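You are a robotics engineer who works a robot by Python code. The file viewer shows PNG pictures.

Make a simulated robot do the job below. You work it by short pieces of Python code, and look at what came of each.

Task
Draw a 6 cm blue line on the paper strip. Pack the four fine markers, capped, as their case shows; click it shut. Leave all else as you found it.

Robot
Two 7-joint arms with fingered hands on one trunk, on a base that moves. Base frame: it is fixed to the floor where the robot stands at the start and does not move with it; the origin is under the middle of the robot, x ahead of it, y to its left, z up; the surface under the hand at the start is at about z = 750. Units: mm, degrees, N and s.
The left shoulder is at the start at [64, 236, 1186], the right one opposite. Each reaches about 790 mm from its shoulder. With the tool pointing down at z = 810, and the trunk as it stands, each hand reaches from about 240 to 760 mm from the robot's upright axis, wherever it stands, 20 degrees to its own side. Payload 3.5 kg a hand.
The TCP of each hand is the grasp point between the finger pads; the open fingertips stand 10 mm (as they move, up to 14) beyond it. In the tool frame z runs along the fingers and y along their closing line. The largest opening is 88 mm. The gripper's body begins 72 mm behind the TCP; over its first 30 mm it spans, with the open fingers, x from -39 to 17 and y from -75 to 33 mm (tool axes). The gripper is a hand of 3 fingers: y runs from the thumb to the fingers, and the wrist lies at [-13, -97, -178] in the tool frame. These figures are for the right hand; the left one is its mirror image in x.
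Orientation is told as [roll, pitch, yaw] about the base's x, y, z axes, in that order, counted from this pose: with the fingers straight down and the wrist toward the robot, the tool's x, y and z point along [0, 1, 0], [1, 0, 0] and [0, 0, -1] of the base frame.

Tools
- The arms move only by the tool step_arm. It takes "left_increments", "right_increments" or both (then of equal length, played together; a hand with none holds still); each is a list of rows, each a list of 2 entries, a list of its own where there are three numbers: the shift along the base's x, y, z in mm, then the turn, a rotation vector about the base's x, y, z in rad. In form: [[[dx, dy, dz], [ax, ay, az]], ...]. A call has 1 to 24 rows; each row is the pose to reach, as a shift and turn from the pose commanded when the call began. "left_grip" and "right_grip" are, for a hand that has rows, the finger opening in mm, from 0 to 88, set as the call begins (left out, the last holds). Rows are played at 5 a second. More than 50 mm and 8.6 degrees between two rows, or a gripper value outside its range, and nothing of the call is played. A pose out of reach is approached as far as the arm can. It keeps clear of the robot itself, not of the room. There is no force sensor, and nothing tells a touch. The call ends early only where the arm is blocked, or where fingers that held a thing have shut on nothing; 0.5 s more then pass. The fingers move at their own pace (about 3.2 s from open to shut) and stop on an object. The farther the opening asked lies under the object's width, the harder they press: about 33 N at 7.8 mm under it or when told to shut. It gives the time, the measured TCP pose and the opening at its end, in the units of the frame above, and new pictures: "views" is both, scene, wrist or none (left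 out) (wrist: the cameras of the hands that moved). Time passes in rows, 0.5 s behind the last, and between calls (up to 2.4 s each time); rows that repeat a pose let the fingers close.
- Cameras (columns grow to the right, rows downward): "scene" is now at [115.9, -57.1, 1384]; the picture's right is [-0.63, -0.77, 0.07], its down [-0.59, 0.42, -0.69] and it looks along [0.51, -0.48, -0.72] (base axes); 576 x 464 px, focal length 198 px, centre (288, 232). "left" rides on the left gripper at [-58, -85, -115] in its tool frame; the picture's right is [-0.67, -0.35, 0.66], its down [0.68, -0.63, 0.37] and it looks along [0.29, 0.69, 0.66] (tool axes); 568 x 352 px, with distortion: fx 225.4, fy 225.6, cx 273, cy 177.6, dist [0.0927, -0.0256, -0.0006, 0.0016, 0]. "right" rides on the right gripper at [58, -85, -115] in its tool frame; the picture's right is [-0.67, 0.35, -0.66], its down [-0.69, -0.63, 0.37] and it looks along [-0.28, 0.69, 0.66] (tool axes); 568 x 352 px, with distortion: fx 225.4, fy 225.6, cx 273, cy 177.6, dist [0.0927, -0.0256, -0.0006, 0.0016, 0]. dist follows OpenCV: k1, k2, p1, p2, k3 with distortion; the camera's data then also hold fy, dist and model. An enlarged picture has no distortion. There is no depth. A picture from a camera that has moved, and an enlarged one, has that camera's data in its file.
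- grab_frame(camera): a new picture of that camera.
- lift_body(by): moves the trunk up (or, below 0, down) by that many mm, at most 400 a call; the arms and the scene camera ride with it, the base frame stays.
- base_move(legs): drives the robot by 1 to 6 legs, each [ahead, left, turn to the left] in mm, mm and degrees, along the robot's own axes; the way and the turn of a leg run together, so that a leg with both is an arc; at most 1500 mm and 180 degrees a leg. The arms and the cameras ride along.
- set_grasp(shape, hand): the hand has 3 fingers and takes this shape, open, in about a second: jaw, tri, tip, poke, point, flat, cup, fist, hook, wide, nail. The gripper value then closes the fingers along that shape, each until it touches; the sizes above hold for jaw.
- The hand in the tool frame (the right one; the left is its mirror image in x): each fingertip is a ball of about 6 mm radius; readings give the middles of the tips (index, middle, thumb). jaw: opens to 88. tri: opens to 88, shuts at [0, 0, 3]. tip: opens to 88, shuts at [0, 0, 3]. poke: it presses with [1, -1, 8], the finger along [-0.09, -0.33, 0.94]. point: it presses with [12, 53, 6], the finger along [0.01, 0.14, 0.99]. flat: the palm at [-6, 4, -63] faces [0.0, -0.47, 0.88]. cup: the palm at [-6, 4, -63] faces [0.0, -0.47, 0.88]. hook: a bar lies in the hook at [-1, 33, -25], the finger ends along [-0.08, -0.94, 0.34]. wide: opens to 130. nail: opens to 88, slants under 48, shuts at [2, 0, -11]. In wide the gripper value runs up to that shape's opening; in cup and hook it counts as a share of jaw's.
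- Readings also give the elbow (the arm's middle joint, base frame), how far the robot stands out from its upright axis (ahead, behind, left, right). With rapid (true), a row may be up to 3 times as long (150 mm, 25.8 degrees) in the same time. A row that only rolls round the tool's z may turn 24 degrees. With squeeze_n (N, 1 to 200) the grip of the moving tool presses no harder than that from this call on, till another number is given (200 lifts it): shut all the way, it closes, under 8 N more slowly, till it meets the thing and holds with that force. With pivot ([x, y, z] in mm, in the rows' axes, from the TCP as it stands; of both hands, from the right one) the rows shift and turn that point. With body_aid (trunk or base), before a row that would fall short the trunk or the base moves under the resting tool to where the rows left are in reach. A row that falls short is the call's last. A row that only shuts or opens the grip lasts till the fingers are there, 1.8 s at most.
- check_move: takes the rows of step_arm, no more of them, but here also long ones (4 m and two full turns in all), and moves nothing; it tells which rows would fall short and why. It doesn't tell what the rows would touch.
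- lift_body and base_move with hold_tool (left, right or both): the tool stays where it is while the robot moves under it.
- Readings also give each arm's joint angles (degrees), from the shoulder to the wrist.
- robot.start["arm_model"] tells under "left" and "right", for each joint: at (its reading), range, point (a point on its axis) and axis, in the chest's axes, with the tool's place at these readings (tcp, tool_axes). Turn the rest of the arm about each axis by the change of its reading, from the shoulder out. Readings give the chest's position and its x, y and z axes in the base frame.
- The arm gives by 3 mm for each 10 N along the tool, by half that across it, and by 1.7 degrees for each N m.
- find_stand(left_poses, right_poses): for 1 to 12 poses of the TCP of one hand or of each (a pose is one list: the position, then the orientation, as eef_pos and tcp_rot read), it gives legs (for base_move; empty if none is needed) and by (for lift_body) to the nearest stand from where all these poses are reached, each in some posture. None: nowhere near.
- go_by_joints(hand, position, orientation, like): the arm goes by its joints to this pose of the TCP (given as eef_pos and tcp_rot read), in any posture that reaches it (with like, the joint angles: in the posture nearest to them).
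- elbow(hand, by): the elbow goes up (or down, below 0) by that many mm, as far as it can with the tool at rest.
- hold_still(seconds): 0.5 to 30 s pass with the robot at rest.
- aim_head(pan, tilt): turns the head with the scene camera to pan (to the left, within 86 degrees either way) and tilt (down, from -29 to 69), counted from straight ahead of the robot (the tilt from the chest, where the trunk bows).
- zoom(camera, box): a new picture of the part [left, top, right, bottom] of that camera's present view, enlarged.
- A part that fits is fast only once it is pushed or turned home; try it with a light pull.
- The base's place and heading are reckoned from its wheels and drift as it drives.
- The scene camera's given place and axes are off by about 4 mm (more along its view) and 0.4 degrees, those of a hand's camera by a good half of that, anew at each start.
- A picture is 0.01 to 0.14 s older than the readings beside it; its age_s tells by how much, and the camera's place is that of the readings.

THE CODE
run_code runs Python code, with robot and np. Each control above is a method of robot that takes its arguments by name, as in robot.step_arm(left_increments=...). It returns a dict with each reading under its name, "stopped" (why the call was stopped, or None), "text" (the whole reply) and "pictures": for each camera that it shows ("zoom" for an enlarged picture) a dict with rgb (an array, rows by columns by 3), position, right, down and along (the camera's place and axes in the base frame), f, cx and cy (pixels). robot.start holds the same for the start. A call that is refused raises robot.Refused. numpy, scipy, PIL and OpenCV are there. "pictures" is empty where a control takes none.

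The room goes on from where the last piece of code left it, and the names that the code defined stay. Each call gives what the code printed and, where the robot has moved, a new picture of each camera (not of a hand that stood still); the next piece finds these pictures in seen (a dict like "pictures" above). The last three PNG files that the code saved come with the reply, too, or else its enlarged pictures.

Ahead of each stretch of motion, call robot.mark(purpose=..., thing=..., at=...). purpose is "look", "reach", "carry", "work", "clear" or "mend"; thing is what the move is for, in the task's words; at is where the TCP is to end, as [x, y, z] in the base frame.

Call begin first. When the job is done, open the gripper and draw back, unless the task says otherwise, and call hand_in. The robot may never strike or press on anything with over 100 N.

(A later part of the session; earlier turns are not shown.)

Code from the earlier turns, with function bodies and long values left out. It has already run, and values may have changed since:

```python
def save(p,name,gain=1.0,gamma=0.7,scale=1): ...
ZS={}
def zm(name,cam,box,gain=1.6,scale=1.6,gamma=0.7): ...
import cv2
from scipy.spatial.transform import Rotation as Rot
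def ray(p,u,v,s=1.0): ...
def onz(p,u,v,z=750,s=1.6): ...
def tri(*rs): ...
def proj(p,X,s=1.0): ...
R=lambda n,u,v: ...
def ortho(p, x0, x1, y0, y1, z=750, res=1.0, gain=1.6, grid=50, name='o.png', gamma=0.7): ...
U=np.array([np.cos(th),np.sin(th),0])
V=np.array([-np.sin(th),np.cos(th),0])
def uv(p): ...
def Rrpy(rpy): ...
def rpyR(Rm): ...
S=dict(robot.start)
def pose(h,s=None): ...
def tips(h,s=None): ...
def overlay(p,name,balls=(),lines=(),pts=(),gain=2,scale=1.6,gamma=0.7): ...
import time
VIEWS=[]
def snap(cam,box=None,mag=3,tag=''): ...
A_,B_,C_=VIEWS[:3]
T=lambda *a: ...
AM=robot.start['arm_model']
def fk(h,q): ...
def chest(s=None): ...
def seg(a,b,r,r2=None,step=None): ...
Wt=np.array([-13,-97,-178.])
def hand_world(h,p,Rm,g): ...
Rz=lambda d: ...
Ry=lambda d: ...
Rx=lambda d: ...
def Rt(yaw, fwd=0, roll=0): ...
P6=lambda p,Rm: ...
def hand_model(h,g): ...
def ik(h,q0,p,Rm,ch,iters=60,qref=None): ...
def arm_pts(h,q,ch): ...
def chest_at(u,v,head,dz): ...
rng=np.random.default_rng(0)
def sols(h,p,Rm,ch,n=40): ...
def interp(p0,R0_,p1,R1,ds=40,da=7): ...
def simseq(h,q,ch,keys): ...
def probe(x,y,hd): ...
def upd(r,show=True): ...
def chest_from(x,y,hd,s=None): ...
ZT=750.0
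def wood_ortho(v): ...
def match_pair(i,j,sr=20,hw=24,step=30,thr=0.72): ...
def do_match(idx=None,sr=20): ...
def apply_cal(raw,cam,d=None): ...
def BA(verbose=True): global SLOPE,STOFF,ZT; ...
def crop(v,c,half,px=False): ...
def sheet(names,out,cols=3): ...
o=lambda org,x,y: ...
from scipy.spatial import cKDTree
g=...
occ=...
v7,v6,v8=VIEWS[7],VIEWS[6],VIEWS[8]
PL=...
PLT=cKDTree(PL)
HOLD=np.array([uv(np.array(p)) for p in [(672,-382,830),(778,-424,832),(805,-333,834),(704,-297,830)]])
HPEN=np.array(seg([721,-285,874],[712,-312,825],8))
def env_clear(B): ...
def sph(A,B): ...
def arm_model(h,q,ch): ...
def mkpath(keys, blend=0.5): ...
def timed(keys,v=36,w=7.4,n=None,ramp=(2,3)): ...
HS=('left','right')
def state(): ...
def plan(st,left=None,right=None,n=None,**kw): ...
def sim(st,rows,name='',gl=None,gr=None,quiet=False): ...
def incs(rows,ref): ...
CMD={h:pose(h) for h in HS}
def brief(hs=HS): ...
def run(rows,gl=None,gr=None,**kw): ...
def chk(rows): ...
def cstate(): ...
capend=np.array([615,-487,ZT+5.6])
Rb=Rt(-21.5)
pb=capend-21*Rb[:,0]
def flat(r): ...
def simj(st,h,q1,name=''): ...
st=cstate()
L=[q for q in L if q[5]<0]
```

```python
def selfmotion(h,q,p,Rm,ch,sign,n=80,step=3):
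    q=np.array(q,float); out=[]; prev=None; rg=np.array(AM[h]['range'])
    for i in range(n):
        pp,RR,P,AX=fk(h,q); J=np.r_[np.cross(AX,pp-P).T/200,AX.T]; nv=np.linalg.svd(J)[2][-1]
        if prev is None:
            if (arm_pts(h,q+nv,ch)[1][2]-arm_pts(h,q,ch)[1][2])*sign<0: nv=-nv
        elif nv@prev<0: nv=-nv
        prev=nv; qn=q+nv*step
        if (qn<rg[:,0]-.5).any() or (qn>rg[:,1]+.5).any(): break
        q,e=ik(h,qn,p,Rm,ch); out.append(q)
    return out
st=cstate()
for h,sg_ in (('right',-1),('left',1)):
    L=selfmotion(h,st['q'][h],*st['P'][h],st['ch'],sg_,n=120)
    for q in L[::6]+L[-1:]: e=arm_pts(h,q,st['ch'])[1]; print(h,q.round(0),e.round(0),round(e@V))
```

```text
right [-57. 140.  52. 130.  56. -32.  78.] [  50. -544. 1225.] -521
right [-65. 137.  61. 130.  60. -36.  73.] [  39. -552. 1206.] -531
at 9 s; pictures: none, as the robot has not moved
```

```python
st=cstate()
goal=(pb+[-30,0,45],Rb)
chk(plan(st,right=[(pb+[-100,0,45],Rb)]))
def quick(st,h,rows):
    q=st['q'][h]; em=0; dq=0; mg=1e9; rg=np.array(AM[h]['range']); Q=[]
    for p,Rm in rows:
        q2,e=ik(h,q,p,Rm,st['ch'],iters=10); em=max(em,e); dq=max(dq,np.abs(q2-q).max()); q=q2; Q.append(q)
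        mg=min(mg,(q-rg[:,0]).min(),(rg[:,1]-q).min())
        if e>2: break
    return em,dq,mg,np.array(Q)
res=[]; t=time.time(); cnt=0
while time.time()-t<60:
    cnt+=1
    Rv=Rt(rng.uniform(-25,30),rng.uniform(0,35),rng.uniform(0,30))
    w=np.array([rng.uniform(90,260),rng.uniform(-620,-450),rng.uniform(900,1080)])
    pv=w-Rv@Wt
    if pv[2]<810 or w@V<-560: continue
    rows=timed([st['P']['right'],(pv,Rv,60),goal])
    em,dq,mg,Q=quick(st,'right',rows)
    if em<2: res.append((np.linalg.norm(pv-st['P']['right'][0])+np.linalg.norm(pv-goal[0]),len(rows),dq,mg,pv,Rv,Q))
print(cnt,len(res)); res.sort(key=lambda r:r[0])
for r in res[:25]: print(round(r[0]),r[1],round(r[2]),round(r[3],1),r[4].round(0),rpyR(r[5]).round(0),r[6][-1].round(0),r[6][:,0].min().round(0))
```

```text
right hand would fall short: row 3, 4, 5, 6, 7, 8 (row 3: joint 1, 2 at its end (1 is at the shoulder); short by 13.0 mm and 1.0 degrees; another posture of the arm reaches the last pose; with body_aid the robot looks for a place from which the rows are in reach)
right fingertips at the last pose, as now bent (base frame): [[555.0, -520.0, 800.0], [551.0, -533.0, 799.0], [461.0, -488.0, 801.0]]
6218 43
444 16 63 1.0 [ 288. -487.  952.] [ 22. -32. -11.] [ 103.   41. -113.   79.   72.  -36.   80.] -65.0
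456 16 59 6.4 [ 292. -495.  964.] [ 24. -31. -13.] [ 87.  43. -87.  79.  70. -53.  72.] -60.0
459 16 48 0.0 [ 269. -493.  936.] [  9. -32.  12.] [ 120.   26. -147.   78.   62.  -11.  107.] -56.0
465 16 53 9.8 [ 283. -530.  942.] [ 22. -29. -10.] [ 106.   39. -118.   79.   73.  -33.   82.] -56.0
473 16 56 0.0 [ 278. -449.  970.] [ 22. -32.  -3.] [ 68.  37. -55.  79.  63. -72.  61.] -66.0
474 16 59 1.2 [ 273. -416.  959.] [ 10. -31.  15.] [ 105.   40. -117.   79.   73.  -34.   82.] -56.0
482 16 73 1.7 [ 254. -422.  940.] [ 16. -26.   2.] [ 73.  39. -63.  79.  65. -67.  64.] -58.0
483 15 83 10.0 [ 257. -525.  921.] [  5. -21.   7.] [ 69.  37. -55.  79.  63. -72.  61.] -55.0
486 16 70 4.5 [ 234. -435.  901.] [  3. -26.  22.] [ 83.  43. -80.  79.  68. -57.  70.] -57.0
489 16 76 2.8 [ 268. -443.  970.] [ 19. -29.  -5.] [ 73.  40. -64.  79.  65. -67.  64.] -62.0
489 15 39 10.1 [ 239. -507.  896.] [16. -9. -1.] [ 66.  35. -50.  79.  61. -75.  59.] -55.0
492 15 39 10.0 [ 288. -565.  944.] [  3. -23.   2.] [ 66.  35. -51.  79.  61. -74.  59.] -55.0
493 15 47 10.5 [ 252. -527.  922.] [ 11. -19.   1.] [ 67.  36. -52.  79.  62. -73.  60.] -55.0
493 16 52 10.2 [ 281. -533.  964.] [ 29. -24. -18.] [ 71.  39. -60.  79.  64. -69.  63.] -55.0
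496 17 45 3.6 [ 260. -415.  959.] [ 33. -29.  -3.] [ 112.   35. -129.   79.   72.  -25.   88.] -56.0
496 15 39 9.7 [ 255. -501.  948.] [ 15. -22.   2.] [ 67.  36. -53.  79.  62. -73.  60.] -55.0
498 15 49 8.8 [ 243. -495.  930.] [ 10. -22.   6.] [ 66.  35. -50.  79.  61. -75.  59.] -55.0
498 15 36 8.6 [ 242. -485.  934.] [ 12. -17.   7.] [ 67.  36. -52.  79.  62. -73.  60.] -54.0
499 16 47 0.8 [ 284. -574.  937.] [ 14. -31. -17.] [ 89.  43. -90.  79.  70. -51.  73.] -65.0
503 17 51 6.4 [ 275. -482.  986.] [ 28. -28. -19.] [ 72.  39. -61.  79.  64. -68.  63.] -56.0
504 17 53 2.2 [ 250. -417.  953.] [  0. -29.  27.] [ 67.  36. -53.  79.  62. -73.  60.] -55.0
504 16 62 10.3 [ 294. -561.  968.] [ 12. -30.  -6.] [ 73.  39. -63.  79.  65. -67.  64.] -55.0
505 17 42 4.3 [ 262. -426.  973.] [ 19. -28.   7.] [ 69.  37. -55.  79.  63. -72.  61.] -55.0
506 17 58 0.0 [ 283. -573.  945.] [ 30. -30. -33.] [ 87.  43. -88.  79.  70. -53.  72.] -66.0
508 16 59 10.1 [ 258. -566.  907.] [  2. -23.   2.] [ 67.  36. -52.  79.  62. -74.  60.] -56.0
at 9 s; pictures: scene
```

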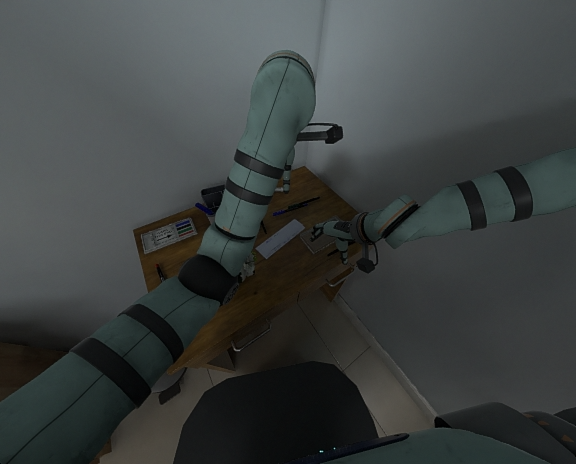

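```python
st=cstate(); ch=st['ch']; LT=66
def pen_balls(p,Rm,a=-LT+14,b=66): return np.array(seg(p+a*Rm[:,0],p+b*Rm[:,0],5.3))
qL0=np.array([72,-8,-6,74,60,-100,20.]); rgL=np.array(AM['left']['range'])
holds={k:hand_world('right',np.array([524,-516,ZT+11]),Rt(*k),11) for k in [(0,0),(30,0),(30,20),(50,0),(50,20),(70,0),(70,15)]}
for yaw in (-20,-40,-60,-80,-100):
  for rho in (0,15,30):
    Rd=Rt(yaw,rho,50)
    p0=np.array([526,-452,ZT])+LT*Rd[:,0]; p1=p0+[1.5,60,0]
    H0=hand_world('left',p0,Rd,10); H1=np.r_[hand_world('left',p1,Rd,10),pen_balls(p1,Rd)]
    q,e=ik('left',qL0,p1,Rd,ch); L=selfmotion('left',q,p1,Rd,ch,-1,30,4)[::-1]+[q]+selfmotion('left',q,p1,Rd,ch,1,40,4)
    cl=[(round(arm_pts('left',x,ch)[1][2]),round(env_clear(arm_model('left',x,ch))['plant'])) for x in L]
    ec=env_clear(H1)
    print(yaw,rho,'e',round(e),round(ik('left',q,p0,Rd,ch)[1]),'plant',round(ec['plant']),'desk',round(ec['desk']),'hh',[round(sph(H0,B)) for B in holds.values()],'arm',cl[::max(1,len(cl)//5)])
print(list(holds), [round(env_clear(B)['rwall']) for B in holds.values()])
```

```text
-20 0 e 0 38 plant 8 desk 51 hh [-55, -24, -3, -1, 22, 2, 19] arm [(934, 34), (940, 25), (952, 19), (973, 21), (1007, 35), (1045, 56)]
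-20 15 e 0 1 plant 8 desk 45 hh [-46, -11, 16, 9, 23, 7, 20] arm [(885, 41), (892, 23), (908, 9), (931, 2), (970, 9), (1030, 36)]
-20 30 e 0 0 plant 8 desk 23 hh [-27, 24, 29, 18, 29, 14, 25] arm [(851, 58), (855, 36), (875, 14), (905, -1), (945, -2), (1013, 19)]
-40 0 e 0 0 plant 31 desk 51 hh [-41, -1, 16, 0, 16, -2, 15] arm [(883, 33), (891, 12), (914, -2), (957, 2), (1027, 30)]
-40 15 e 0 0 plant 21 desk 45 hh [-26, 14, 22, 9, 22, 7, 19] arm [(849, 40), (852, 18), (880, -3), (930, -9), (1009, 10)]
-40 30 e 0 0 plant -2 desk 23 hh [3, 21, 29, 16, 27, 15, 26] arm [(829, 37), (823, 25), (851, 5), (901, -11), (970, -10), (1058, 11)]
-60 0 e 0 0 plant 27 desk 51 hh [-21, 2, 11, -3, 12, -5, 9] arm [(855, 28), (859, 5), (893, -11), (959, -5), (1053, 24), (1135, 47)]
-60 15 e 0 0 plant -4 desk 45 hh [2, 10, 19, 6, 18, 5, 16] arm [(832, 17), (828, 5), (863, -12), (930, -16), (1021, -3), (1115, 14)]
-60 30 e 0 0 plant -34 desk 23 hh [26, 15, 23, 10, 21, 12, 21] arm [(822, -12), (808, -12), (837, -15), (901, -23), (983, -23), (1071, -18)]
-80 0 e 0 0 plant 8 desk 51 hh [1, -4, 6, -8, 6, -7, 3] arm [(841, 9), (838, -7), (880, -18), (960, -13), (1062, 6), (1151, 15)]
-80 15 e 0 0 plant -31 desk 45 hh [14, 1, 10, -2, 9, 0, 9] arm [(826, -23), (817, -23), (857, -30), (935, -31), (1031, -25), (1123, -23)]
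-80 30 e 0 0 plant -43 desk 23 hh [22, 10, 17, 4, 16, 5, 15] arm [(823, -41), (804, -41), (827, -41), (892, -41), (982, -42), (1073, -41)]
-100 0 e 0 0 plant -19 desk 51 hh [-2, -11, -4, -15, -4, -12, -5] arm [(835, -17), (830, -25), (880, -30), (970, -23), (1071, -17), (1155, -17)]
-100 15 e 0 0 plant -45 desk 45 hh [7, -2, 4, -9, 2, -8, 1] arm [(830, -43), (815, -43), (851, -43), (923, -43), (1009, -43), (1093, -43)]
-100 30 e 0 0 plant -43 desk 23 hh [17, 7, 14, 1, 12, -1, 10] arm [(827, -43), (811, -41), (845, -41), (890, -41), (943, -41)]
[(0, 0), (30, 0), (30, 20), (50, 0), (50, 20), (70, 0), (70, 15)] [171, 130, 93, 113, 64, 107, 64]
at 9 s; pictures: none, as the robot has not moved
```

```python
def Rpen(yaw,rho,alpha,beta):
    return Rt(yaw,rho,alpha)@Ry(-beta)   # pen tail direction in tool frame: [cos b,0,-sin b]
holds={k:hand_world('right',np.array([524,-516,ZT+11]),Rt(*k),11) for k in [(0,0),(0,25),(30,0),(30,20),(50,0),(50,20)]}
for beta,alpha,LT in ((25,48,66),(25,48,80),(0,42,85),(15,45,80)):
 print('beta',beta,alpha,LT)
 for yaw in (-30,-50,-70):
  for rho in (-10,5,20):
    Rd=Rpen(yaw,rho,alpha,beta); ax=Rt(yaw,rho,alpha)[:,0]
    p0=np.array([526,-452,ZT])+LT*ax; p1=p0+[1.5,60,0]
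    H0=hand_world('left',p0,Rd,10); H1=np.r_[hand_world('left',p1,Rd,10),np.array(seg(p1-50*ax,p1+(133-LT)*ax,5.3))]
    q,e=ik('left',qL0,p1,Rd,ch); L=selfmotion('left',q,p1,Rd,ch,-1,30,4)[::-1]+[q]+selfmotion('left',q,p1,Rd,ch,1,40,4)
    cl=[(round(arm_pts('left',x,ch)[1][2]),round(env_clear(arm_model('left',x,ch))['plant'])) for x in L]
    ec=env_clear(H1)
    print(yaw,rho,'e',round(e),round(ik('left',q,p0,Rd,ch)[1]),'plant',round(ec['plant']),'desk',round(ec['desk']),'hh',[round(sph(H0,B)) for B in holds.values()],'arm',cl[::max(1,len(cl)//5)])
print(Rpen(0,0,50,25).T@Rt(0,0,50)[:,0]*10)
z=snap('scene',[138,212,202,260],6,'case'); z['skip']=True
def fixcal(v):
    p,Rc=apply_cal(v['raw'],v['cam']); v.update(position=p,right=Rc[:,0],down=Rc[:,1],along=Rc[:,2]); return v
fixcal(z); VIEWS.pop(); ZS['caseA']=z; save(z,'a.png',1.6,scale=2.5)
c=crop(VIEWS[4],[810,-180,755],(150,130)); ZS['case4']=c; save(c,'b.png',2,scale=4)
c=crop(VIEWS[7],[810,-200,755],(120,120)); ZS['case7']=c; save(c,'c.png',2.5,scale=4)
```

```text
beta 25 48 66
-30 -10 e 0 0 plant 18 desk 54 hh [-15, 7, -1, 42, 31, 49] arm [(891, 21), (891, 5), (905, -5), (942, 1), (1010, 30), (1083, 55)]
-30 5 e 0 0 plant 18 desk 61 hh [-16, 14, 24, 46, 31, 45] arm [(860, 26), (860, 8), (878, -3), (918, -4), (990, 15), (1075, 39)]
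-30 20 e 0 0 plant 5 desk 61 hh [19, 13, 34, 44, 31, 42] arm [(838, 26), (834, 11), (859, -2), (914, -6), (999, 9), (1097, 26)]
-50 -10 e 0 0 plant 33 desk 54 hh [-22, 33, 23, 36, 19, 38] arm [(878, 15), (877, -3), (904, -10), (968, 13), (1057, 40), (1139, 56)]
-50 5 e 0 0 plant 13 desk 61 hh [11, 36, 23, 34, 22, 35] arm [(849, 12), (848, -3), (882, -11), (954, 2), (1051, 20), (1143, 28)]
-50 20 e 0 0 plant -19 desk 61 hh [33, 40, 24, 34, 23, 34] arm [(833, -2), (823, -8), (855, -13), (926, -11), (1020, -2), (1116, -2)]
-70 -10 e 0 0 plant 36 desk 54 hh [5, 26, 10, 22, 7, 23] arm [(871, 7), (869, -12), (905, -9), (981, 18), (1074, 35), (1157, 43)]
-70 5 e 0 0 plant 1 desk 61 hh [18, 27, 11, 22, 12, 24] arm [(847, -5), (843, -17), (886, -14), (969, 2), (1066, 8), (1153, 8)]
-70 20 e 0 0 plant -35 desk 61 hh [22, 29, 13, 25, 12, 25] arm [(833, -23), (824, -29), (866, -25), (945, -22), (1036, -22), (1120, -22)]
beta 25 48 80
-30 -10 e 0 0 plant 18 desk 65 hh [-21, 20, 12, 53, 43, 62] arm [(889, 22), (888, 5), (901, -2), (936, 4), (1003, 33), (1079, 57)]
-30 5 e 0 0 plant 16 desk 71 hh [-13, 27, 32, 58, 43, 58] arm [(859, 28), (858, 9), (880, -1), (929, 3), (1017, 29)]
-30 20 e 0 0 plant 5 desk 71 hh [22, 27, 45, 57, 43, 56] arm [(838, 28), (832, 14), (856, 3), (908, -1), (992, 12), (1093, 29)]
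-50 -10 e 0 0 plant 29 desk 65 hh [-10, 44, 34, 49, 31, 50] arm [(878, 16), (878, -2), (905, -5), (970, 20), (1060, 46), (1144, 60)]
-50 5 e 0 0 plant 13 desk 71 hh [16, 49, 35, 47, 33, 48] arm [(852, 15), (847, 0), (878, -7), (949, 6), (1046, 24), (1141, 31)]
-50 20 e 0 0 plant -16 desk 71 hh [42, 51, 34, 47, 34, 47] arm [(833, 3), (824, -6), (858, -9), (931, -5), (1027, 3), (1123, 3)]
-70 -10 e 0 0 plant 37 desk 65 hh [14, 38, 20, 35, 18, 35] arm [(873, 6), (872, -9), (909, -3), (987, 27), (1080, 43), (1163, 48)]
-70 5 e 0 0 plant 6 desk 71 hh [26, 38, 21, 35, 20, 36] arm [(852, -2), (844, -12), (883, -8), (965, 10), (1062, 14), (1152, 14)]
-70 20 e 0 0 plant -27 desk 71 hh [29, 40, 22, 36, 21, 38] arm [(835, -19), (826, -21), (870, -17), (951, -11), (1042, -11), (1126, -11)]
beta 0 42 85
-30 -10 e 0 0 plant 16 desk 56 hh [-28, -7, -3, 31, 30, 50] arm [(907, 22), (907, 16), (909, 9), (912, 4), (917, 0), (924, -2)]
-30 5 e 0 0 plant 14 desk 63 hh [-14, -13, 24, 41, 32, 49] arm [(870, 30), (872, 11), (889, -4), (920, -8), (981, 8), (1065, 40)]
-30 20 e 0 0 plant 5 desk 58 hh [-1, -3, 42, 51, 37, 52] arm [(842, 37), (841, 21), (862, 1), (898, -7), (951, -5), (1036, 18)]
-50 -10 e 0 0 plant 28 desk 56 hh [-22, 12, 23, 39, 20, 40] arm [(883, 17), (886, -2), (909, -11), (959, 1), (1038, 31), (1115, 57)]
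-50 5 e 0 0 plant 17 desk 63 hh [8, 16, 28, 41, 24, 42] arm [(851, 19), (851, 0), (882, -13), (945, -8), (1041, 17), (1136, 36)]
-50 20 e 0 0 plant -11 desk 58 hh [27, 42, 35, 47, 32, 47] arm [(831, 7), (823, 1), (853, -12), (916, -15), (1005, -6), (1105, 7)]
-70 -10 e 0 0 plant 30 desk 56 hh [6, 29, 10, 27, 6, 29] arm [(868, 11), (871, -9), (911, -13), (990, 10), (1089, 36), (1166, 48)]
-70 5 e 0 0 plant 3 desk 63 hh [25, 35, 18, 33, 16, 35] arm [(842, -1), (839, -15), (881, -20), (964, -10), (1068, 4), (1160, 7)]
-70 20 e 0 0 plant -39 desk 58 hh [31, 41, 24, 36, 24, 37] arm [(827, -27), (817, -27), (857, -31), (936, -29), (1033, -28), (1127, -28)]
beta 15 45 80
-30 -10 e 0 0 plant 17 desk 60 hh [-18, 8, 1, 43, 34, 58] arm [(895, 21), (896, 6), (909, -3), (939, 1), (1001, 28), (1072, 55)]
-30 5 e 0 0 plant 17 desk 66 hh [-15, 10, 26, 54, 37, 56] arm [(863, 29), (863, 9), (884, -3), (927, -3), (1008, 22)]
-30 20 e 0 0 plant 6 desk 66 hh [17, 10, 44, 56, 41, 54] arm [(838, 31), (835, 16), (858, 1), (904, -4), (978, 6), (1076, 27)]
-50 -10 e 0 0 plant 29 desk 60 hh [-24, 34, 28, 46, 25, 48] arm [(880, 17), (881, -2), (905, -9), (964, 11), (1050, 40), (1132, 59)]
-50 5 e 0 0 plant 15 desk 66 hh [12, 33, 32, 46, 29, 47] arm [(851, 16), (848, 0), (876, -10), (938, -1), (1031, 20), (1126, 32)]
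-50 20 e 0 0 plant -15 desk 66 hh [42, 51, 34, 46, 33, 46] arm [(831, 2), (824, -5), (864, -12), (944, -8), (1048, 2)]
-70 -10 e 0 0 plant 35 desk 60 hh [6, 36, 15, 33, 12, 33] arm [(871, 9), (871, -10), (906, -9), (979, 17), (1072, 37), (1155, 47)]
-70 5 e 0 0 plant 2 desk 66 hh [25, 37, 20, 33, 18, 34] arm [(848, -1), (843, -15), (891, -13), (984, 3), (1091, 10)]
-70 20 e 0 0 plant -37 desk 66 hh [29, 39, 22, 35, 22, 36] arm [(833, -22), (821, -26), (868, -25), (957, -22), (1057, -22)]
[ 9.1  0.  -4.2]
at 9 s; pictures: a.png, b.png, c.png
```

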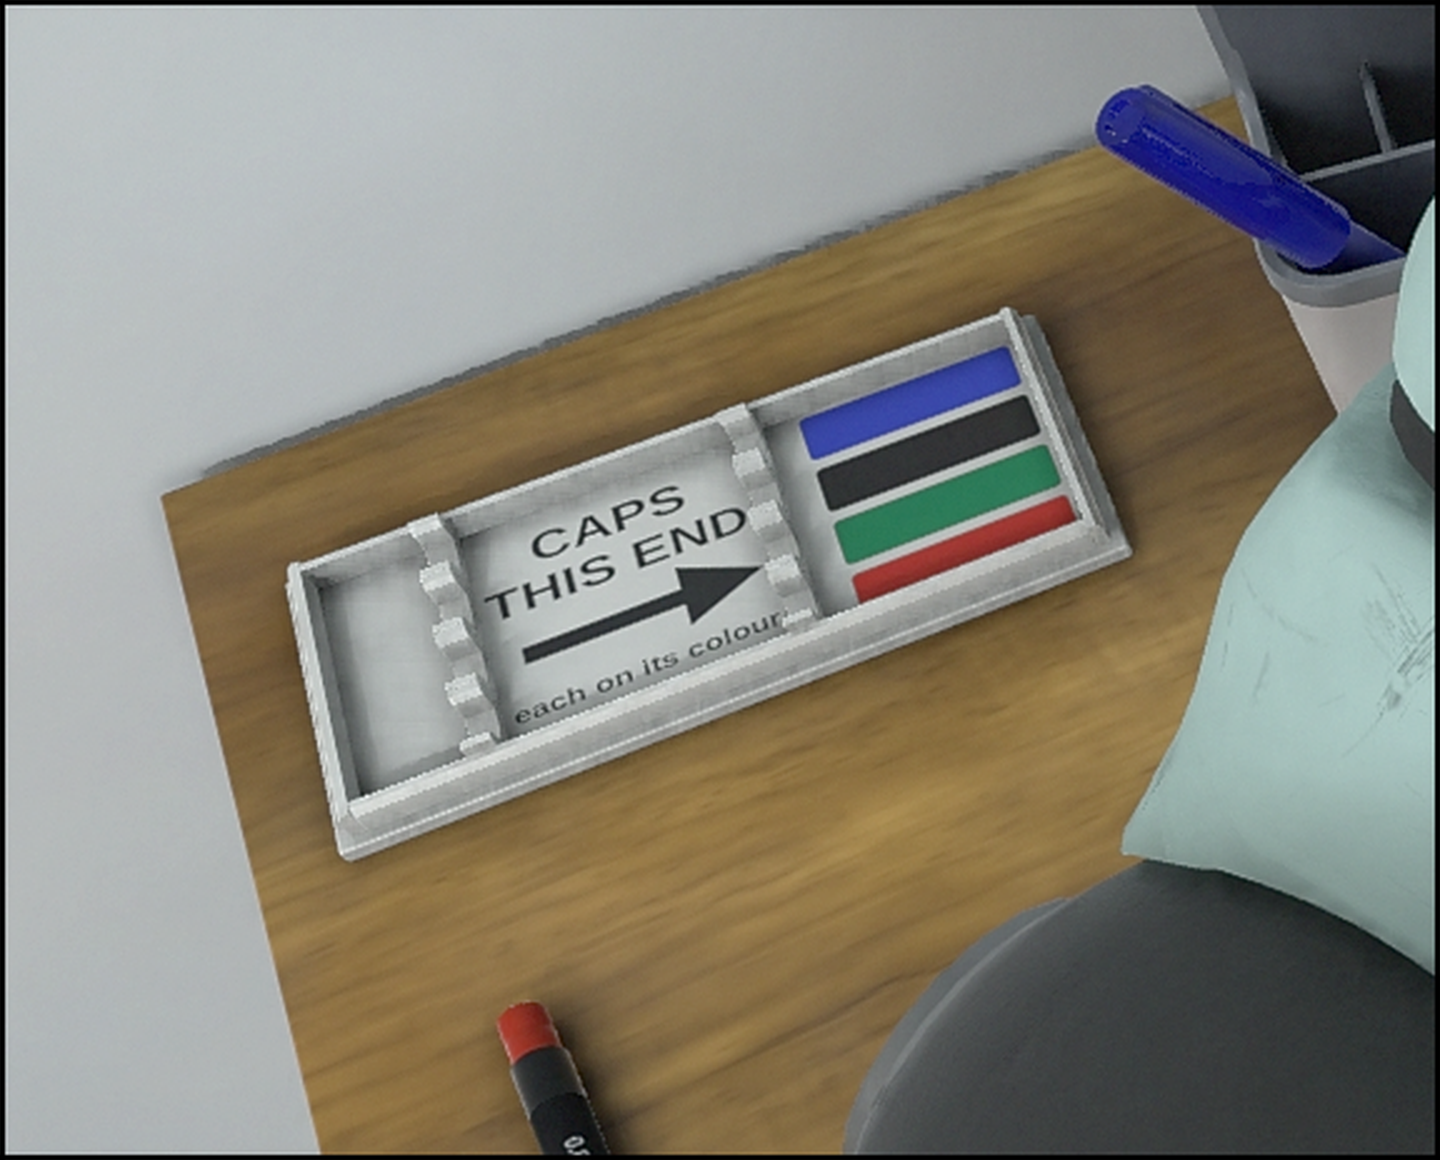

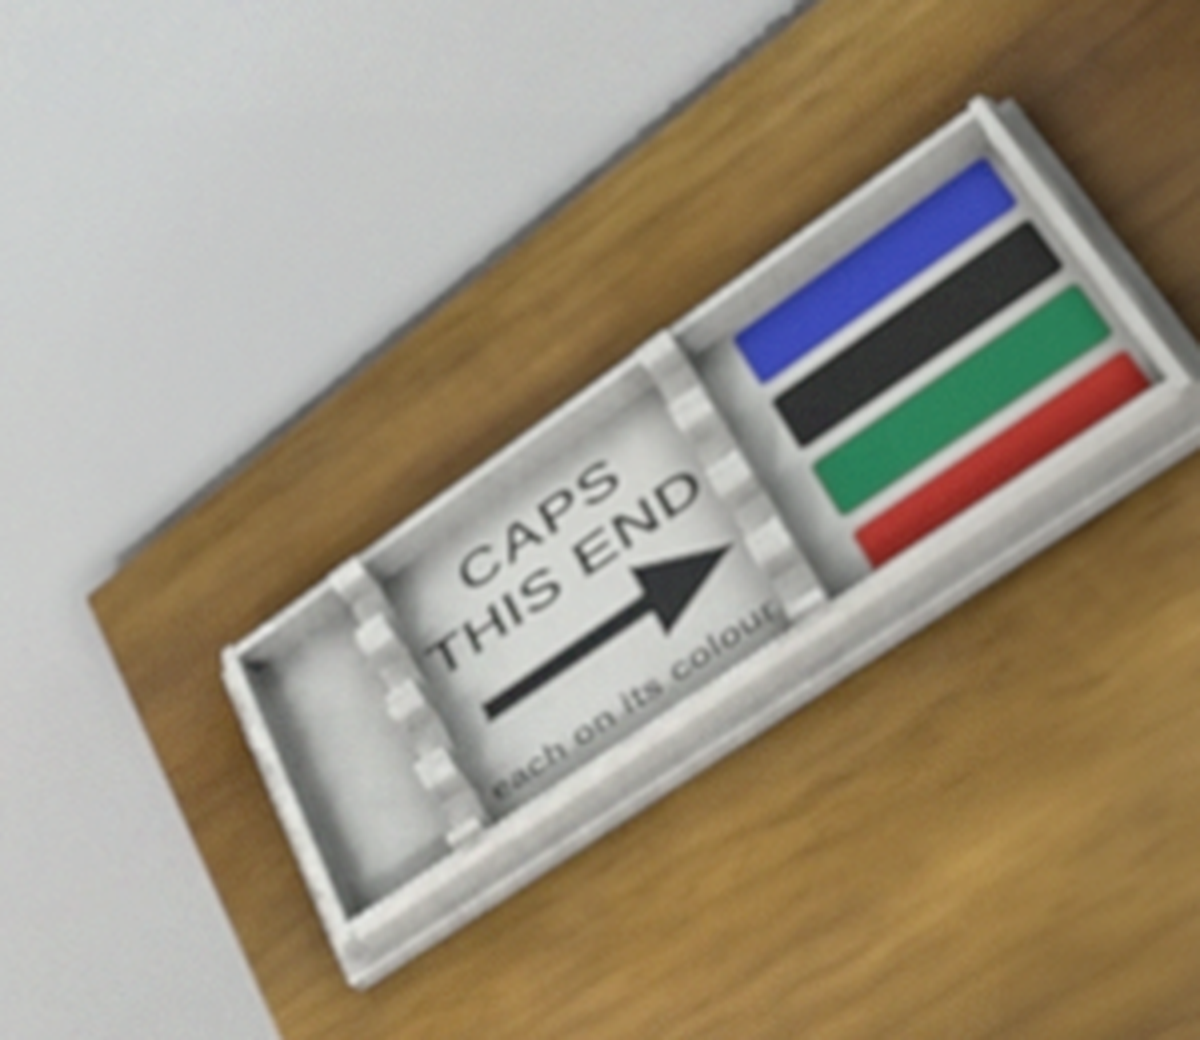

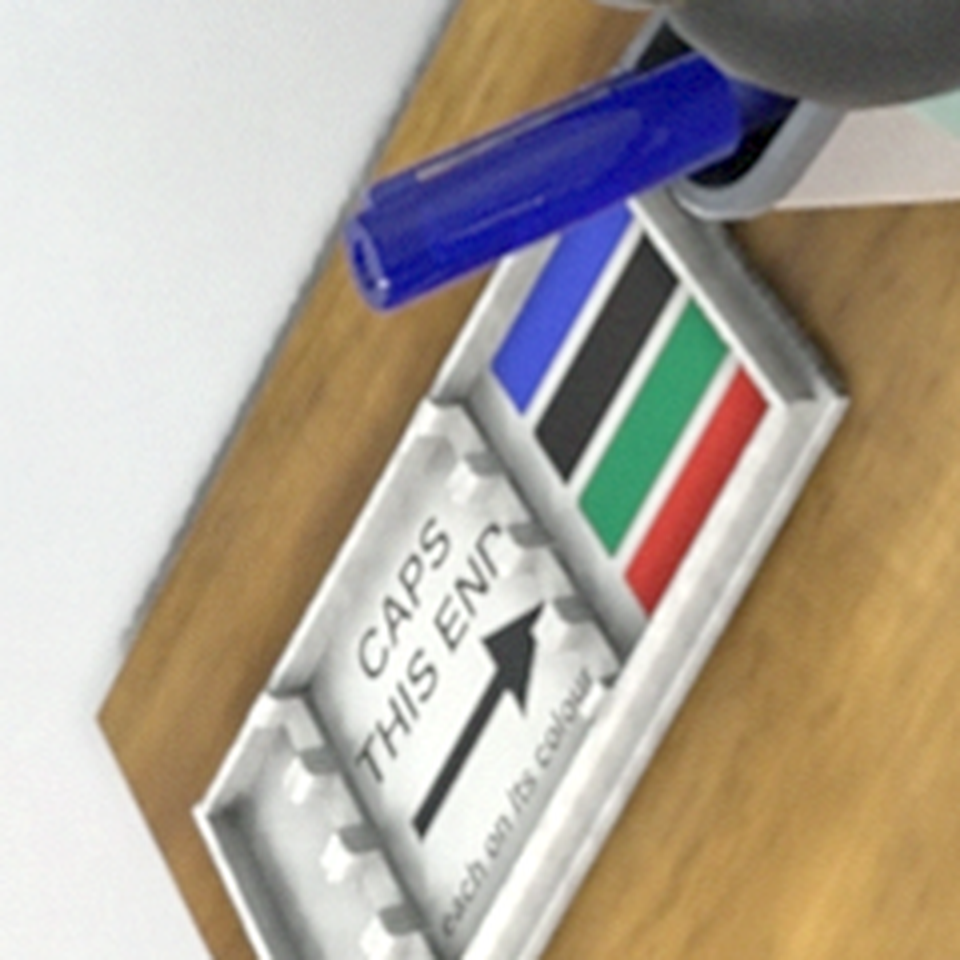

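```python
st0=cstate(); ch=st0['ch']
psi=70; hp=np.array([430,-470,900.]); RR=Rt(psi,20); RL=Rt(psi-180,15); lp=hp-64*RR[:,0]
LT=77; Rd=Rt(-50,-10,46); pd0=np.array([526,-460,ZT])+LT*Rd[:,0]; pd1=pd0+[1.5,60,0]
Rh=Rt(35,20); ph=np.array([524,-516,ZT+13])
lwait=(np.array([505,-385,975.]),RL)
q,e=ik('left',qL0,*lwait,ch); L=[q]+selfmotion('left',q,*lwait,ch,1,50,4)
for x in L[::4]: simj(st0,'left',x)
best=None
for pv,Rv in [([240,-530,895],Rt(-5,12,10)),([230,-540,890],Rt(-5,10,5)),([240,-550,900],Rt(0,15,0)),([215,-540,880],Rt(-5,0,0)),([250,-540,910],Rt(0,20,5))]:
    rows=timed([st0['P']['right'],(pv,Rv)],v=25)+timed([(pv,Rv),goal],v=30)
    em,dq,mg,Q=quick(st0,'right',rows); print(pv,len(rows),round(em,1),round(dq),round(mg),Q[-1].round(0)); 
    if best is None: best=1; print(Q.round(0))
```

```text
[  59.   -2.   -3.  100.   88. -125.   18.] elb [476. -89. 907.] hh 97 {'plant': 22} mid [ 504. -406.  982.] len 64.0 zmin 974.0
 [  60.    6.  -11.  100.   90. -114.   18.] elb [510. -65. 916.] hh 97 {'plant': 25} mid [ 510. -408.  984.] len 64.0 zmin 975.0
 [  62.   15.  -18.  100.   92. -103.   18.] elb [543. -43. 932.] hh 97 {'plant': 29} mid [ 513. -411.  988.] len 65.0 zmin 975.0
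 [ 65.  23. -26. 100.  94. -93.  18.] elb [571. -24. 956.] hh 97 {'plant': 33} mid [ 515. -415.  994.] len 65.0 zmin 975.0
 [ 69.  30. -34. 100.  96. -82.  17.] elb [594.  -7. 985.] hh 97 {'plant': 37} mid [ 513. -420. 1001.] len 67.0 zmin 975.0
 [ 74.  37. -43. 101.  98. -72.  16.] elb [ 611.    6. 1018.] hh 97 {'plant': 40} mid [ 508. -426. 1009.] len 74.0 zmin 975.0
 [ 80.  42. -52. 101. 100. -62.  14.] elb [ 623.   15. 1054.] hh 95 {'plant': 41} mid [ 497. -432. 1016.] len 95.0 zmin 975.0
 [ 87.  46. -62. 101. 102. -52.  12.] elb [ 629.   20. 1090.] hh 87 {'plant': 43} mid [ 482. -439. 1022.] len 127.0 zmin 975.0
 [ 94.  49. -72. 101. 105. -43.   9.] elb [ 629.   22. 1124.] hh 74 {'plant': 45} mid [ 463. -445. 1025.] len 168.0 zmin 975.0
 [101.  51. -82. 102. 109. -35.   5.] elb [ 626.   20. 1157.] hh 56 {'plant': 45} mid [ 441. -448. 1025.] len 214.0 zmin 975.0
 [108.  51. -91. 102. 115. -28.  -0.] elb [ 619.   16. 1186.] hh 33 {'plant': 46} mid [ 416. -449. 1021.] len 264.0 zmin 973.0
 [114.  51. -99. 101. 123. -22.  -8.] elb [ 611.   11. 1210.] hh 8 {'plant': 46} mid [ 390. -445. 1014.] len 315.0 zmin 969.0
 [ 119.   50. -105.  101.  133.  -17.  -17.] elb [ 603.    6. 1228.] hh -17 {'plant': 46} mid [ 367. -436. 1006.] len 361.0 zmin 964.0
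[240, -530, 895] 24 8.7 35 0 [-66. 147.  53. 108.  43. -21.  94.]
[[-55. 138.  49. 131.  54. -30.  78.]
 [-55. 134.  48. 132.  53. -28.  76.]
 [-53. 128.  44. 133.  53. -24.  70.]
 [-50. 121.  39. 133.  57. -20.  60.]
 [-43. 115.  32. 133.  69. -17.  44.]
 [-40. 106.  30. 132.  88. -19.  22.]
 [-41. 100.  31. 131. 100. -22.   8.]
 [-40.  96.  32. 130. 107. -25.   1.]
 [-40.  94.  32. 129. 109. -26.  -2.]
 [-40.  98.  31. 129. 106. -23.   2.]
 [-40. 106.  28. 128.  96. -15.  12.]
 [-50. 117.  35. 126.  64.  -9.  47.]
 [-63. 123.  49. 123.  48. -12.  68.]
 [-66. 129.  52. 120.  42. -16.  80.]
 [-65. 136.  52. 116.  38. -18.  89.]
 [-66. 143.  53. 112.  40. -20.  93.]
 [-66. 147.  53. 108.  43. -21.  94.]]
[230, -540, 890] 25 8.2 31 0 [-66. 147.  53. 109.  45. -23.  91.]
[240, -550, 900] 25 6.8 42 0 [-66. 147.  53. 108.  39. -22.  94.]
[215, -540, 880] 25 11.5 19 0 [-66. 147.  54. 109.  58. -26.  80.]
[250, -540, 910] 24 4.8 32 0 [-55. 147.  37. 113. 164.  18. -48.]
at 9 s; pictures: none, as the robot has not moved
```

```python
res=[]; t=time.time(); cnt=0
def mk(x):
    Ra=Rt(x[3],x[4],x[5]); Rb_=Rt((x[3]-21)/2,x[8],x[5]/2)
    return [(x[:3]-Ra@Wt,Ra),(np.array([290,x[6],x[7]])-Rb_@Wt,Rb_),goal]
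def ev(x):
    K=mk(x); rows=timed([st0['P']['right']]+K,v=18,w=4)
    P=np.array([r[0] for r in rows])
    if P[:,2].min()<798: return None
    em,dq,mg,Q=quick(st0,'right',rows)
    if em>1 or mg<5: return None
    wv=min((r[0]+r[1]@Wt)@V for r in rows)
    if wv<-545 or (P@V).min()<-560: return None
    Ln=np.linalg.norm(np.diff(P,axis=0),axis=1).sum()
    return Ln+10*max(0,dq-14)+2*max(0,Q[-1][0]-75)+0.5*(abs(x[3]+10)+abs(x[4])+abs(x[5])),Ln,dq,Q
while time.time()-t<40:
    cnt+=1
    x=np.array([rng.uniform(40,200),rng.uniform(-570,-380),rng.uniform(880,1050),rng.uniform(-20,30),rng.uniform(0,40),rng.uniform(0,25),rng.uniform(-560,-420),rng.uniform(900,1020),rng.uniform(0,35)])
    r=ev(x)
    if r: res.append((*r,x))
res.sort(key=lambda r:r[0]); print(cnt,len(res))
while time.time()-t<100 and res:
    x=res[rng.integers(min(5,len(res)))][-1]+rng.normal(size=9)*[12,12,12,4,4,4,12,12,4]
    r=ev(x)
    if r: res.append((*r,x)); res.sort(key=lambda r:r[0])
for r in res[:6]: print(round(r[0]),round(r[1]),round(r[2]),r[4].round(0),mk(r[4])[0][0].round(0),r[3][-1].round(0))
print(res[0][3].round(0))
```

```text
2511 12
424 392 14 [ 105. -549. 1044.  -12.   18.   35. -446.  826.   71.] [ 268. -491.  938.] [ 54.  17. -20.  78.  47. -89.  43.]
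436 405 13 [  72. -530. 1023.   -9.   25.   35. -442.  835.   58.] [ 245. -477.  932.] [ 65.  34. -48.  79.  60. -76.  58.]
436 409 14 [  78. -536. 1031.   -4.   22.   22. -434.  824.   68.] [ 239. -486.  917.] [ 59.  26. -34.  78.  55. -83.  51.]
437 411 14 [  81. -526. 1042.   -8.   20.   23. -455.  831.   68.] [ 240. -482.  925.] [ 63.  32. -45.  79.  59. -78.  57.]
437 412 13 [  89. -538. 1051.  -11.   21.   28. -448.  821.   74.] [ 255. -495.  942.] [ 59.  28. -36.  79.  56. -82.  53.]
437 408 14 [  90. -529. 1052.  -10.   24.   32. -443.  870.   59.] [ 261. -481.  954.] [ 64.  33. -46.  79.  60. -77.  57.]
[[-55. 139.  50. 131.  54. -30.  79.]
 [-55. 136.  49. 131.  54. -27.  78.]
 [-55. 131.  48. 132.  54. -24.  76.]
 [-54. 127.  47. 132.  54. -20.  73.]
 [-53. 123.  44. 133.  56. -16.  70.]
 [-50. 120.  41. 133.  61. -13.  63.]
 [-44. 116.  35. 133.  70.  -9.  53.]
 [-41. 112.  31. 133.  81.  -7.  41.]
 [-41. 110.  30. 133.  85.  -4.  36.]
 [-27. 107.  15. 133.  75.  -2.  44.]
 [-15.  98.   5. 134.  65.  -7.  53.]
 [-10.  89.   2. 134.  62. -12.  54.]
 [ -7.  80.   0. 134.  58. -17.  54.]
 [ -4.  72.  -1. 134.  53. -21.  55.]
 [ -2.  64.  -3. 133.  48. -23.  54.]
 [  0.  57.  -4. 132.  42. -25.  53.]
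 [  2.  50.  -6. 131.  37. -25.  50.]
 [  3.  43.  -7. 128.  31. -24.  48.]
 [  5.  37.  -9. 126.  26. -22.  45.]
 [  7.  32. -10. 123.  21. -20.  42.]
 [  8.  28. -11. 120.  17. -19.  40.]
 [ 10.  24. -11. 117.  14. -19.  38.]
 [ 13.  22. -12. 114.  12. -21.  37.]
 [ 15.  20. -13. 112.  12. -25.  37.]
 [ 18.  20. -13. 110.  12. -30.  37.]
 [ 21.  20. -14. 109.  15. -36.  38.]
 [ 24.  20. -15. 107.  17. -42.  39.]
 [ 26.  21. -16. 106.  20. -47.  40.]
 [ 29.  21. -17. 105.  24. -53.  41.]
 [ 32.  21. -17. 103.  27. -58.  41.]
 [ 35.  21. -18. 101.  30. -63.  42.]
 [ 37.  21. -18.  99.  33. -68.  42.]
 [ 40.  21. -18.  96.  36. -73.  43.]
 [ 43.  20. -19.  93.  39. -77.  43.]
 [ 46.  19. -19.  89.  42. -81.  43.]
 [ 49.  18. -19.  85.  44. -85.  43.]
 [ 52.  18. -20.  82.  45. -87.  43.]
 [ 53.  17. -20.  79.  46. -89.  43.]
 [ 54.  17. -20.  78.  47. -89.  43.]]
at 9 s; pictures: none, as the robot has not moved
```

```python
c_,Rc_=ch; q0=st0['q']['right']; HB=hand_model('right',88); rgR=np.array(AM['right']['range'])
def evj(q1):
    if (q1<rgR[:,0]+8).any() or (q1>rgR[:,1]-8).any() or q1[5]>-15: return None
    P=[];RRs=[]
    for t in np.linspace(0,1,11):
        p,Rm,_,_=fk('right',q0+(q1-q0)*t); p=Rc_@p+c_; Rm=Rc_@Rm; B=HB[:,:3]@Rm.T+p
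        if (B@V-HB[:,3]).min()<-590 or (B[:,2]-HB[:,3]).min()<800: return None
        P.append(p);RRs.append(Rm)
    P=np.array(P)
    if P[:,2].min()<min(P[0,2],P[-1,2])-35: return None
    rows=timed([(P[-1],RRs[-1]),goal],v=30,w=6)
    em,dq,mg,Q=quick(dict(q={'right':q1},ch=ch),'right',rows)
    if em>1 or mg<8 or dq>20: return None
    Ln=np.linalg.norm(np.diff(P,axis=0),axis=1).sum()+np.linalg.norm(P[-1]-goal[0])
    RRs.append(goal[1]); An=sum(np.degrees(Rot.from_matrix(b@a.T).magnitude()) for a,b in zip(RRs[:-1],RRs[1:]))
    return Ln+1.2*An,Ln,An,P,RRs[-2],Q[-1],q1
res2=[]
for r in res[:30]:
    for q in r[3][12:30:2]:
        e=evj(q)
        if e: res2.append(e)
t=time.time()
while time.time()-t<15:
    e=evj(np.array([rng.uniform(-30,60),rng.uniform(10,85),rng.uniform(-20,50),rng.uniform(110,136),rng.uniform(10,110),rng.uniform(-110,-15),rng.uniform(0,110)]))
    if e: res2.append(e)
res2.sort(key=lambda r:r[0]); print(len(res2))
while time.time()-t<60 and res2:
    e=evj(res2[rng.integers(min(5,len(res2)))][-1]+rng.normal(size=7)*rng.choice([2,5,10]))
    if e: res2.append(e); res2.sort(key=lambda r:r[0])
for r in res2[:4]: print(round(r[0]),round(r[1]),round(r[2]),r[6].round(0),r[3][-1].round(0),rpyR(r[4]).round(0),r[5].round(0))
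print(res2[0][3].round(0)); simj(st0,'right',res2[0][6]);
```

```text
757
472 421 43 [ -8. 110.   1. 133.  75. -15.  40.] [ 295. -507.  911.] [ 10. -13.  -9.] [ 65.  34. -48.  79.  60. -75.  58.]
473 421 43 [ -9. 110.   1. 133.  77. -15.  39.] [ 294. -509.  909.] [ 10. -13.  -9.] [ 65.  34. -48.  79.  60. -76.  58.]
473 419 45 [ -6. 110.   0. 134.  78. -16.  41.] [ 297. -500.  915.] [ 12. -12. -10.] [ 65.  34. -49.  79.  61. -75.  58.]
473 420 45 [ -9. 110.   2. 135.  77. -15.  39.] [ 291. -488.  907.] [ 12. -12.  -8.] [ 65.  34. -49.  79.  61. -75.  58.]
[[ 354. -433.  874.]
 [ 343. -453.  881.]
 [ 333. -471.  887.]
 [ 323. -486.  894.]
 [ 314. -497.  899.]
 [ 306. -506.  903.]
 [ 300. -511.  906.]
 [ 296. -514.  909.]
 [ 293. -514.  910.]
 [ 293. -512.  911.]
 [ 295. -507.  911.]]
 [ -8. 110.   1. 133.  75. -15.  40.] elb [ -98. -533. 1189.] hh 104 {'rwall': 37} mid [ 306. -506.  903.] len 118.0 zmin 874.0
at 9 s; pictures: none, as the robot has not moved
```

```python
res3=[r for r in res2 if r[6][1]<=92]; t=time.time(); print(len(res3))
while time.time()-t<25 and res3:
    q=res3[rng.integers(min(5,len(res3)))][-1]+rng.normal(size=7)*rng.choice([2,5,10]); q[1]=min(q[1],92); q[5]=min(q[5],-20)
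    e=evj(q)
    if e: res3.append(e); res3.sort(key=lambda r:r[0])
for r in res3[:2]: print(round(r[0]),round(r[1]),round(r[2]),r[6].round(0),r[3][-1].round(0),rpyR(r[4]).round(0),r[5].round(0))
qRlike=res3[0][6]
qLlike=ik('left',[87,46,-62,101,102,-52,12],*lwait,ch)[0]
st=simj(st0,'right',qRlike); st=simj(st,'left',qLlike)
st=sim(st,plan(st,right=[goal,(pb+[0,0,25],Rb)]),'pre',88,30)
st=sim(st,plan(st,right=[(pb+[0,0,4],Rb)]),'down')
st=sim(st,plan(st,right=[(pb+[-10,0,60],Rb),(np.array([450,-510,850]),Rt(0,10)),(hp,RR)],left=[(lp-45*RL[:,2],RL)]),'up',34,11)
st=sim(st,plan(st,left=[(lp,RL)]),'take',11,11)
st=sim(st,plan(st,left=[(lp+40*RL[:,0],RL)],right=[(hp+20*RR[:,0],RR)]),'pull')
st=sim(st,plan(st,left=[(np.array([550,-420,940]),Rt(-85,0,20)),(pd0+[0,15,50],Rd)],right=[(np.array([420,-520,820]),Rt(45,20)),(ph+[0,0,20],Rh)]),'topaper')
st=sim(st,plan(st,left=[(pd0,Rd)],right=[(ph,Rh)]),'touch')
st=sim(st,plan(st,left=[(pd1,Rd)]),'draw')
```

```text
850
512 447 55 [-23.  92.  19. 136.  77. -20.  24.] [ 284. -505.  918.] [  7. -22.  -6.] [ 65.  34. -48.  79.  60. -76.  58.]
513 445 56 [-23.  92.  19. 136.  81. -20.  23.] [ 286. -501.  922.] [ 10. -22.  -7.] [ 65.  34. -48.  79.  60. -76.  58.]
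 [-23.  92.  19. 136.  77. -20.  24.] elb [-153. -515. 1114.] hh 104 {'rwall': 39} mid [ 299. -509.  909.] len 131.0 zmin 874.0
 [ 87.  46. -62. 101. 102. -52.  12.] elb [ 629.   20. 1090.] hh 140 {'plant': 43} mid [ 482. -439. 1022.] len 128.0 zmin 975.0
== pre: 13 rows, hand-hand -2
  right err 0.2 dq 18 q [ 68.  28. -49.  67.  58. -69.  53.] elb [ 226. -493.  967.] {'rwall': 19, 'desk': 47}
== down: 3 rows, hand-hand 8
  right err 0.1 dq 2 q [ 67.  27. -50.  64.  56. -66.  52.] elb [ 226. -488.  960.] {'desk': 26}
== up: 18 rows, hand-hand -3
  left err 0.1 dq 2 q [ 90.  27. -64.  77. 102. -51.   3.] elb [ 589.  -70. 1069.] {'plant': 76}
  right err 0.1 dq 13 q [ 60.  54. -38.  83. 153. -98. -45.] elb [ 109. -567. 1004.] {'rwall': 29, 'desk': 36}
== take: 4 rows, hand-hand 20
  left err 0.1 dq 2 q [ 86.  23. -65.  73.  99. -47.  -1.] elb [ 577.  -79. 1044.] {}
== pull: 4 rows, hand-hand 33
  left err 0.2 dq 5 q [ 87.  20. -61.  61. 107. -51. -14.] elb [ 567.  -92. 1043.] {}
  right err 0.1 dq 2 q [ 57.  57. -36.  88. 153. -96. -44.] elb [  88. -570. 1003.] {'rwall': 41}
== topaper: 15 rows, hand-hand 46
  left err 0.1 dq 16 q [ 106.    0. -101.   52.   96. -112.   90.] elb [ 474. -179. 1097.] {}
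  right err 0.2 dq 3 q [ 53.  41. -36.  68. 122. -63. -48.] elb [ 133. -530.  942.] {'rwall': 41, 'desk': 45}
== touch: 4 rows, hand-hand 20
  left err 0.0 dq 7 q [  99.  -10. -103.   32.   89. -102.   80.] elb [ 431. -190. 1048.] {'plant': 70, 'holder': 79, 'desk': 53}
  right err 0.1 dq 1 q [ 52.  39. -36.  65. 122. -63. -51.] elb [ 137. -523.  934.] {'desk': 25}
== draw: 4 rows, hand-hand 28
  left err 0.1 dq 13 q [ 102.    6. -105.   66.   94. -112.  101.] elb [ 506. -159. 1083.] {'plant': 41, 'holder': 66, 'desk': 53}
at 9 s; pictures: none, as the robot has not moved
```

```python
print('wall corner',uv(tri(flat(ray(v7,430,38)),flat(ray(v6,905,15)),flat(ray(A_,750,35)),flat(ray(v8,1490,538)))[0]))
lwait=(np.array([520,-335,1010.]),RL)
q,e=ik('left',[87,46,-62,101,102,-52,12],*lwait,ch); L=selfmotion('left',q,*lwait,ch,-1,8,4)[::-1]+[q]+selfmotion('left',q,*lwait,ch,1,8,4)
sR=simj(st0,'right',qRlike)
for x in L[::4]: simj(sR,'left',x)
qLlike=q
sL=simj(sR,'left',qLlike)
for via in [([390,-490,850],Rt(-12,30)),([370,-480,840],Rt(-12,35)),([400,-470,830],Rt(-15,35)),([350,-470,840],Rt(-15,25))]:
    st=sim(sL,plan(sL,right=[via,(pb+[-25,0,50],Rb),(pb+[0,0,25],Rb)],v=30),'pre',88,30)
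```

```text
wall corner [ 907.5 -654.2    0. ]
 [-23.  92.  19. 136.  77. -20.  24.] elb [-153. -515. 1114.] hh 104 {'rwall': 39} mid [ 299. -509.  909.] len 131.0 zmin 874.0
 [ 74.  47. -40. 108. 106. -74.  17.] elb [ 627.   51. 1042.] hh 179 {'plant': 40} mid [ 529. -405. 1028.] len 110.0 zmin 1010.0
 [ 80.  52. -49. 109. 108. -64.  14.] elb [ 634.   62. 1077.] hh 179 {'plant': 41} mid [ 519. -411. 1035.] len 117.0 zmin 1010.0
 [ 87.  57. -58. 109. 110. -55.  11.] elb [ 637.   70. 1111.] hh 178 {'plant': 43} mid [ 505. -417. 1041.] len 135.0 zmin 1010.0
 [ 94.  60. -68. 109. 113. -47.   7.] elb [ 635.   73. 1144.] hh 160 {'plant': 44} mid [ 487. -422. 1044.] len 165.0 zmin 1010.0
 [102.  61. -79. 109. 117. -39.   3.] elb [ 631.   74. 1174.] hh 138 {'plant': 45} mid [ 467. -426. 1044.] len 202.0 zmin 1008.0
 [ 87.  57. -58. 109. 110. -55.  11.] elb [ 637.   70. 1111.] hh 178 {'plant': 43} mid [ 505. -417. 1041.] len 135.0 zmin 1010.0
== pre: 15 rows, hand-hand 58
  right err 0.2 dq 11 q [ 64.  24. -40.  67.  54. -74.  49.] elb [ 225. -479.  947.] {'rwall': 36, 'desk': 47}
== pre: 15 rows, hand-hand 58
  right err 0.2 dq 12 q [ 62.  22. -36.  67.  51. -75.  47.] elb [ 226. -471.  939.] {'rwall': 41, 'desk': 47}
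== pre: 15 rows, hand-hand 58
  right err 0.2 dq 12 q [ 62.  21. -35.  67.  51. -76.  46.] elb [ 226. -468.  936.] {'rwall': 39, 'desk': 47}
== pre: 15 rows, hand-hand 58
  right err 0.2 dq 12 q [ 64.  24. -40.  67.  54. -74.  49.] elb [ 225. -479.  947.] {'rwall': 39, 'desk': 47}
at 9 s; pictures: none, as the robot has not moved
```

```python
def gbj(h,p,Rm,like):
    r=upd(robot.go_by_joints(hand=h,position=[float(x) for x in p],orientation=[float(x) for x in rpyR(Rm)],like=[float(x) for x in like]),False)
    CMD[h]=(np.array(p,float),Rm); print([l for l in r['text'].split('\n') if not l.startswith(('left_','right_'))]); brief([h])
robot.mark(purpose='mend',thing='right arm posture, to reach the blue fine marker',at=[284,-505,918])
gbj('right',*sR['P']['right'],qRlike)
robot.mark(purpose='reach',thing='barrel of the blue fine marker',at=[520,-335,1010])
gbj('left',*lwait,qLlike)
st=cstate(); rows=plan(st,right=[([370,-480,840],Rt(-12,35)),(pb+[-25,0,50],Rb),(pb+[0,0,25],Rb)],v=30)
sim(st,rows,'pre',88,30); chk(rows)
```

```text
['clock: 11.9', 'trunk travel left (down, up): [-182.0, 272.0]', 'robot x, y, heading: [122.9, -43.1, -36.7]', 'stands out: [605.0, 259.0, 318.0, 611.0]', 'chest position: [144.8, -64.6, 1101.5]', 'chest axes: [[0.7867, -0.5842, -0.1994], [0.5965, 0.8026, 0.002], [0.1589, -0.1206, 0.9799]]', 'head pan, tilt: [-10.0, 41.1]']
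right [283.7, -504.3, 918.1] [6.9, -22.1, -5.7] w 87.7 off [-0.3  0.3 -0.1] [ 0.1 -0.1 -0.1] 
   tips [[5.8, 48.9, 2.6], [-9.0, 50.5, 3.1], [-0.4, -50.5, 1.4]] q [-23.6, 91.9, 19.8, 136.6, 75.8, -21.0, 26.2] elb [-153.5, -514.8, 1114.7]
['clock: 14.8', 'trunk travel left (down, up): [-182.0, 272.0]', 'robot x, y, heading: [122.9, -43.1, -36.7]', 'stands out: [528.0, 259.0, 464.0, 610.0]', 'chest position: [144.1, -63.7, 1104.4]', 'chest axes: [[0.7871, -0.5847, -0.1965], [0.5965, 0.8026, 0.0009], [0.1572, -0.1179, 0.9805]]', 'head pan, tilt: [-10.0, 41.1]']
left [519.6, -334.7, 1010.3] [-0.1, -14.9, -109.8] w 87.7 off [-0.4  0.3  0.3] [0.1 0.1 0.2] 
   tips [[-5.3, 49.4, 1.7], [9.2, 49.8, 3.0], [-0.3, -50.4, 1.0]] q [86.0, 56.6, -57.3, 109.2, 109.7, -55.7, 11.6] elb [634.3, 71.9, 1113.9]
== pre: 15 rows, hand-hand 58
  right err 0.2 dq 12 q [ 62.  22. -36.  66.  51. -75.  46.] elb [ 226. -468.  941.] {'rwall': 41, 'desk': 47}
every row is in reach
at 15 s; pictures: scene, right, left
```

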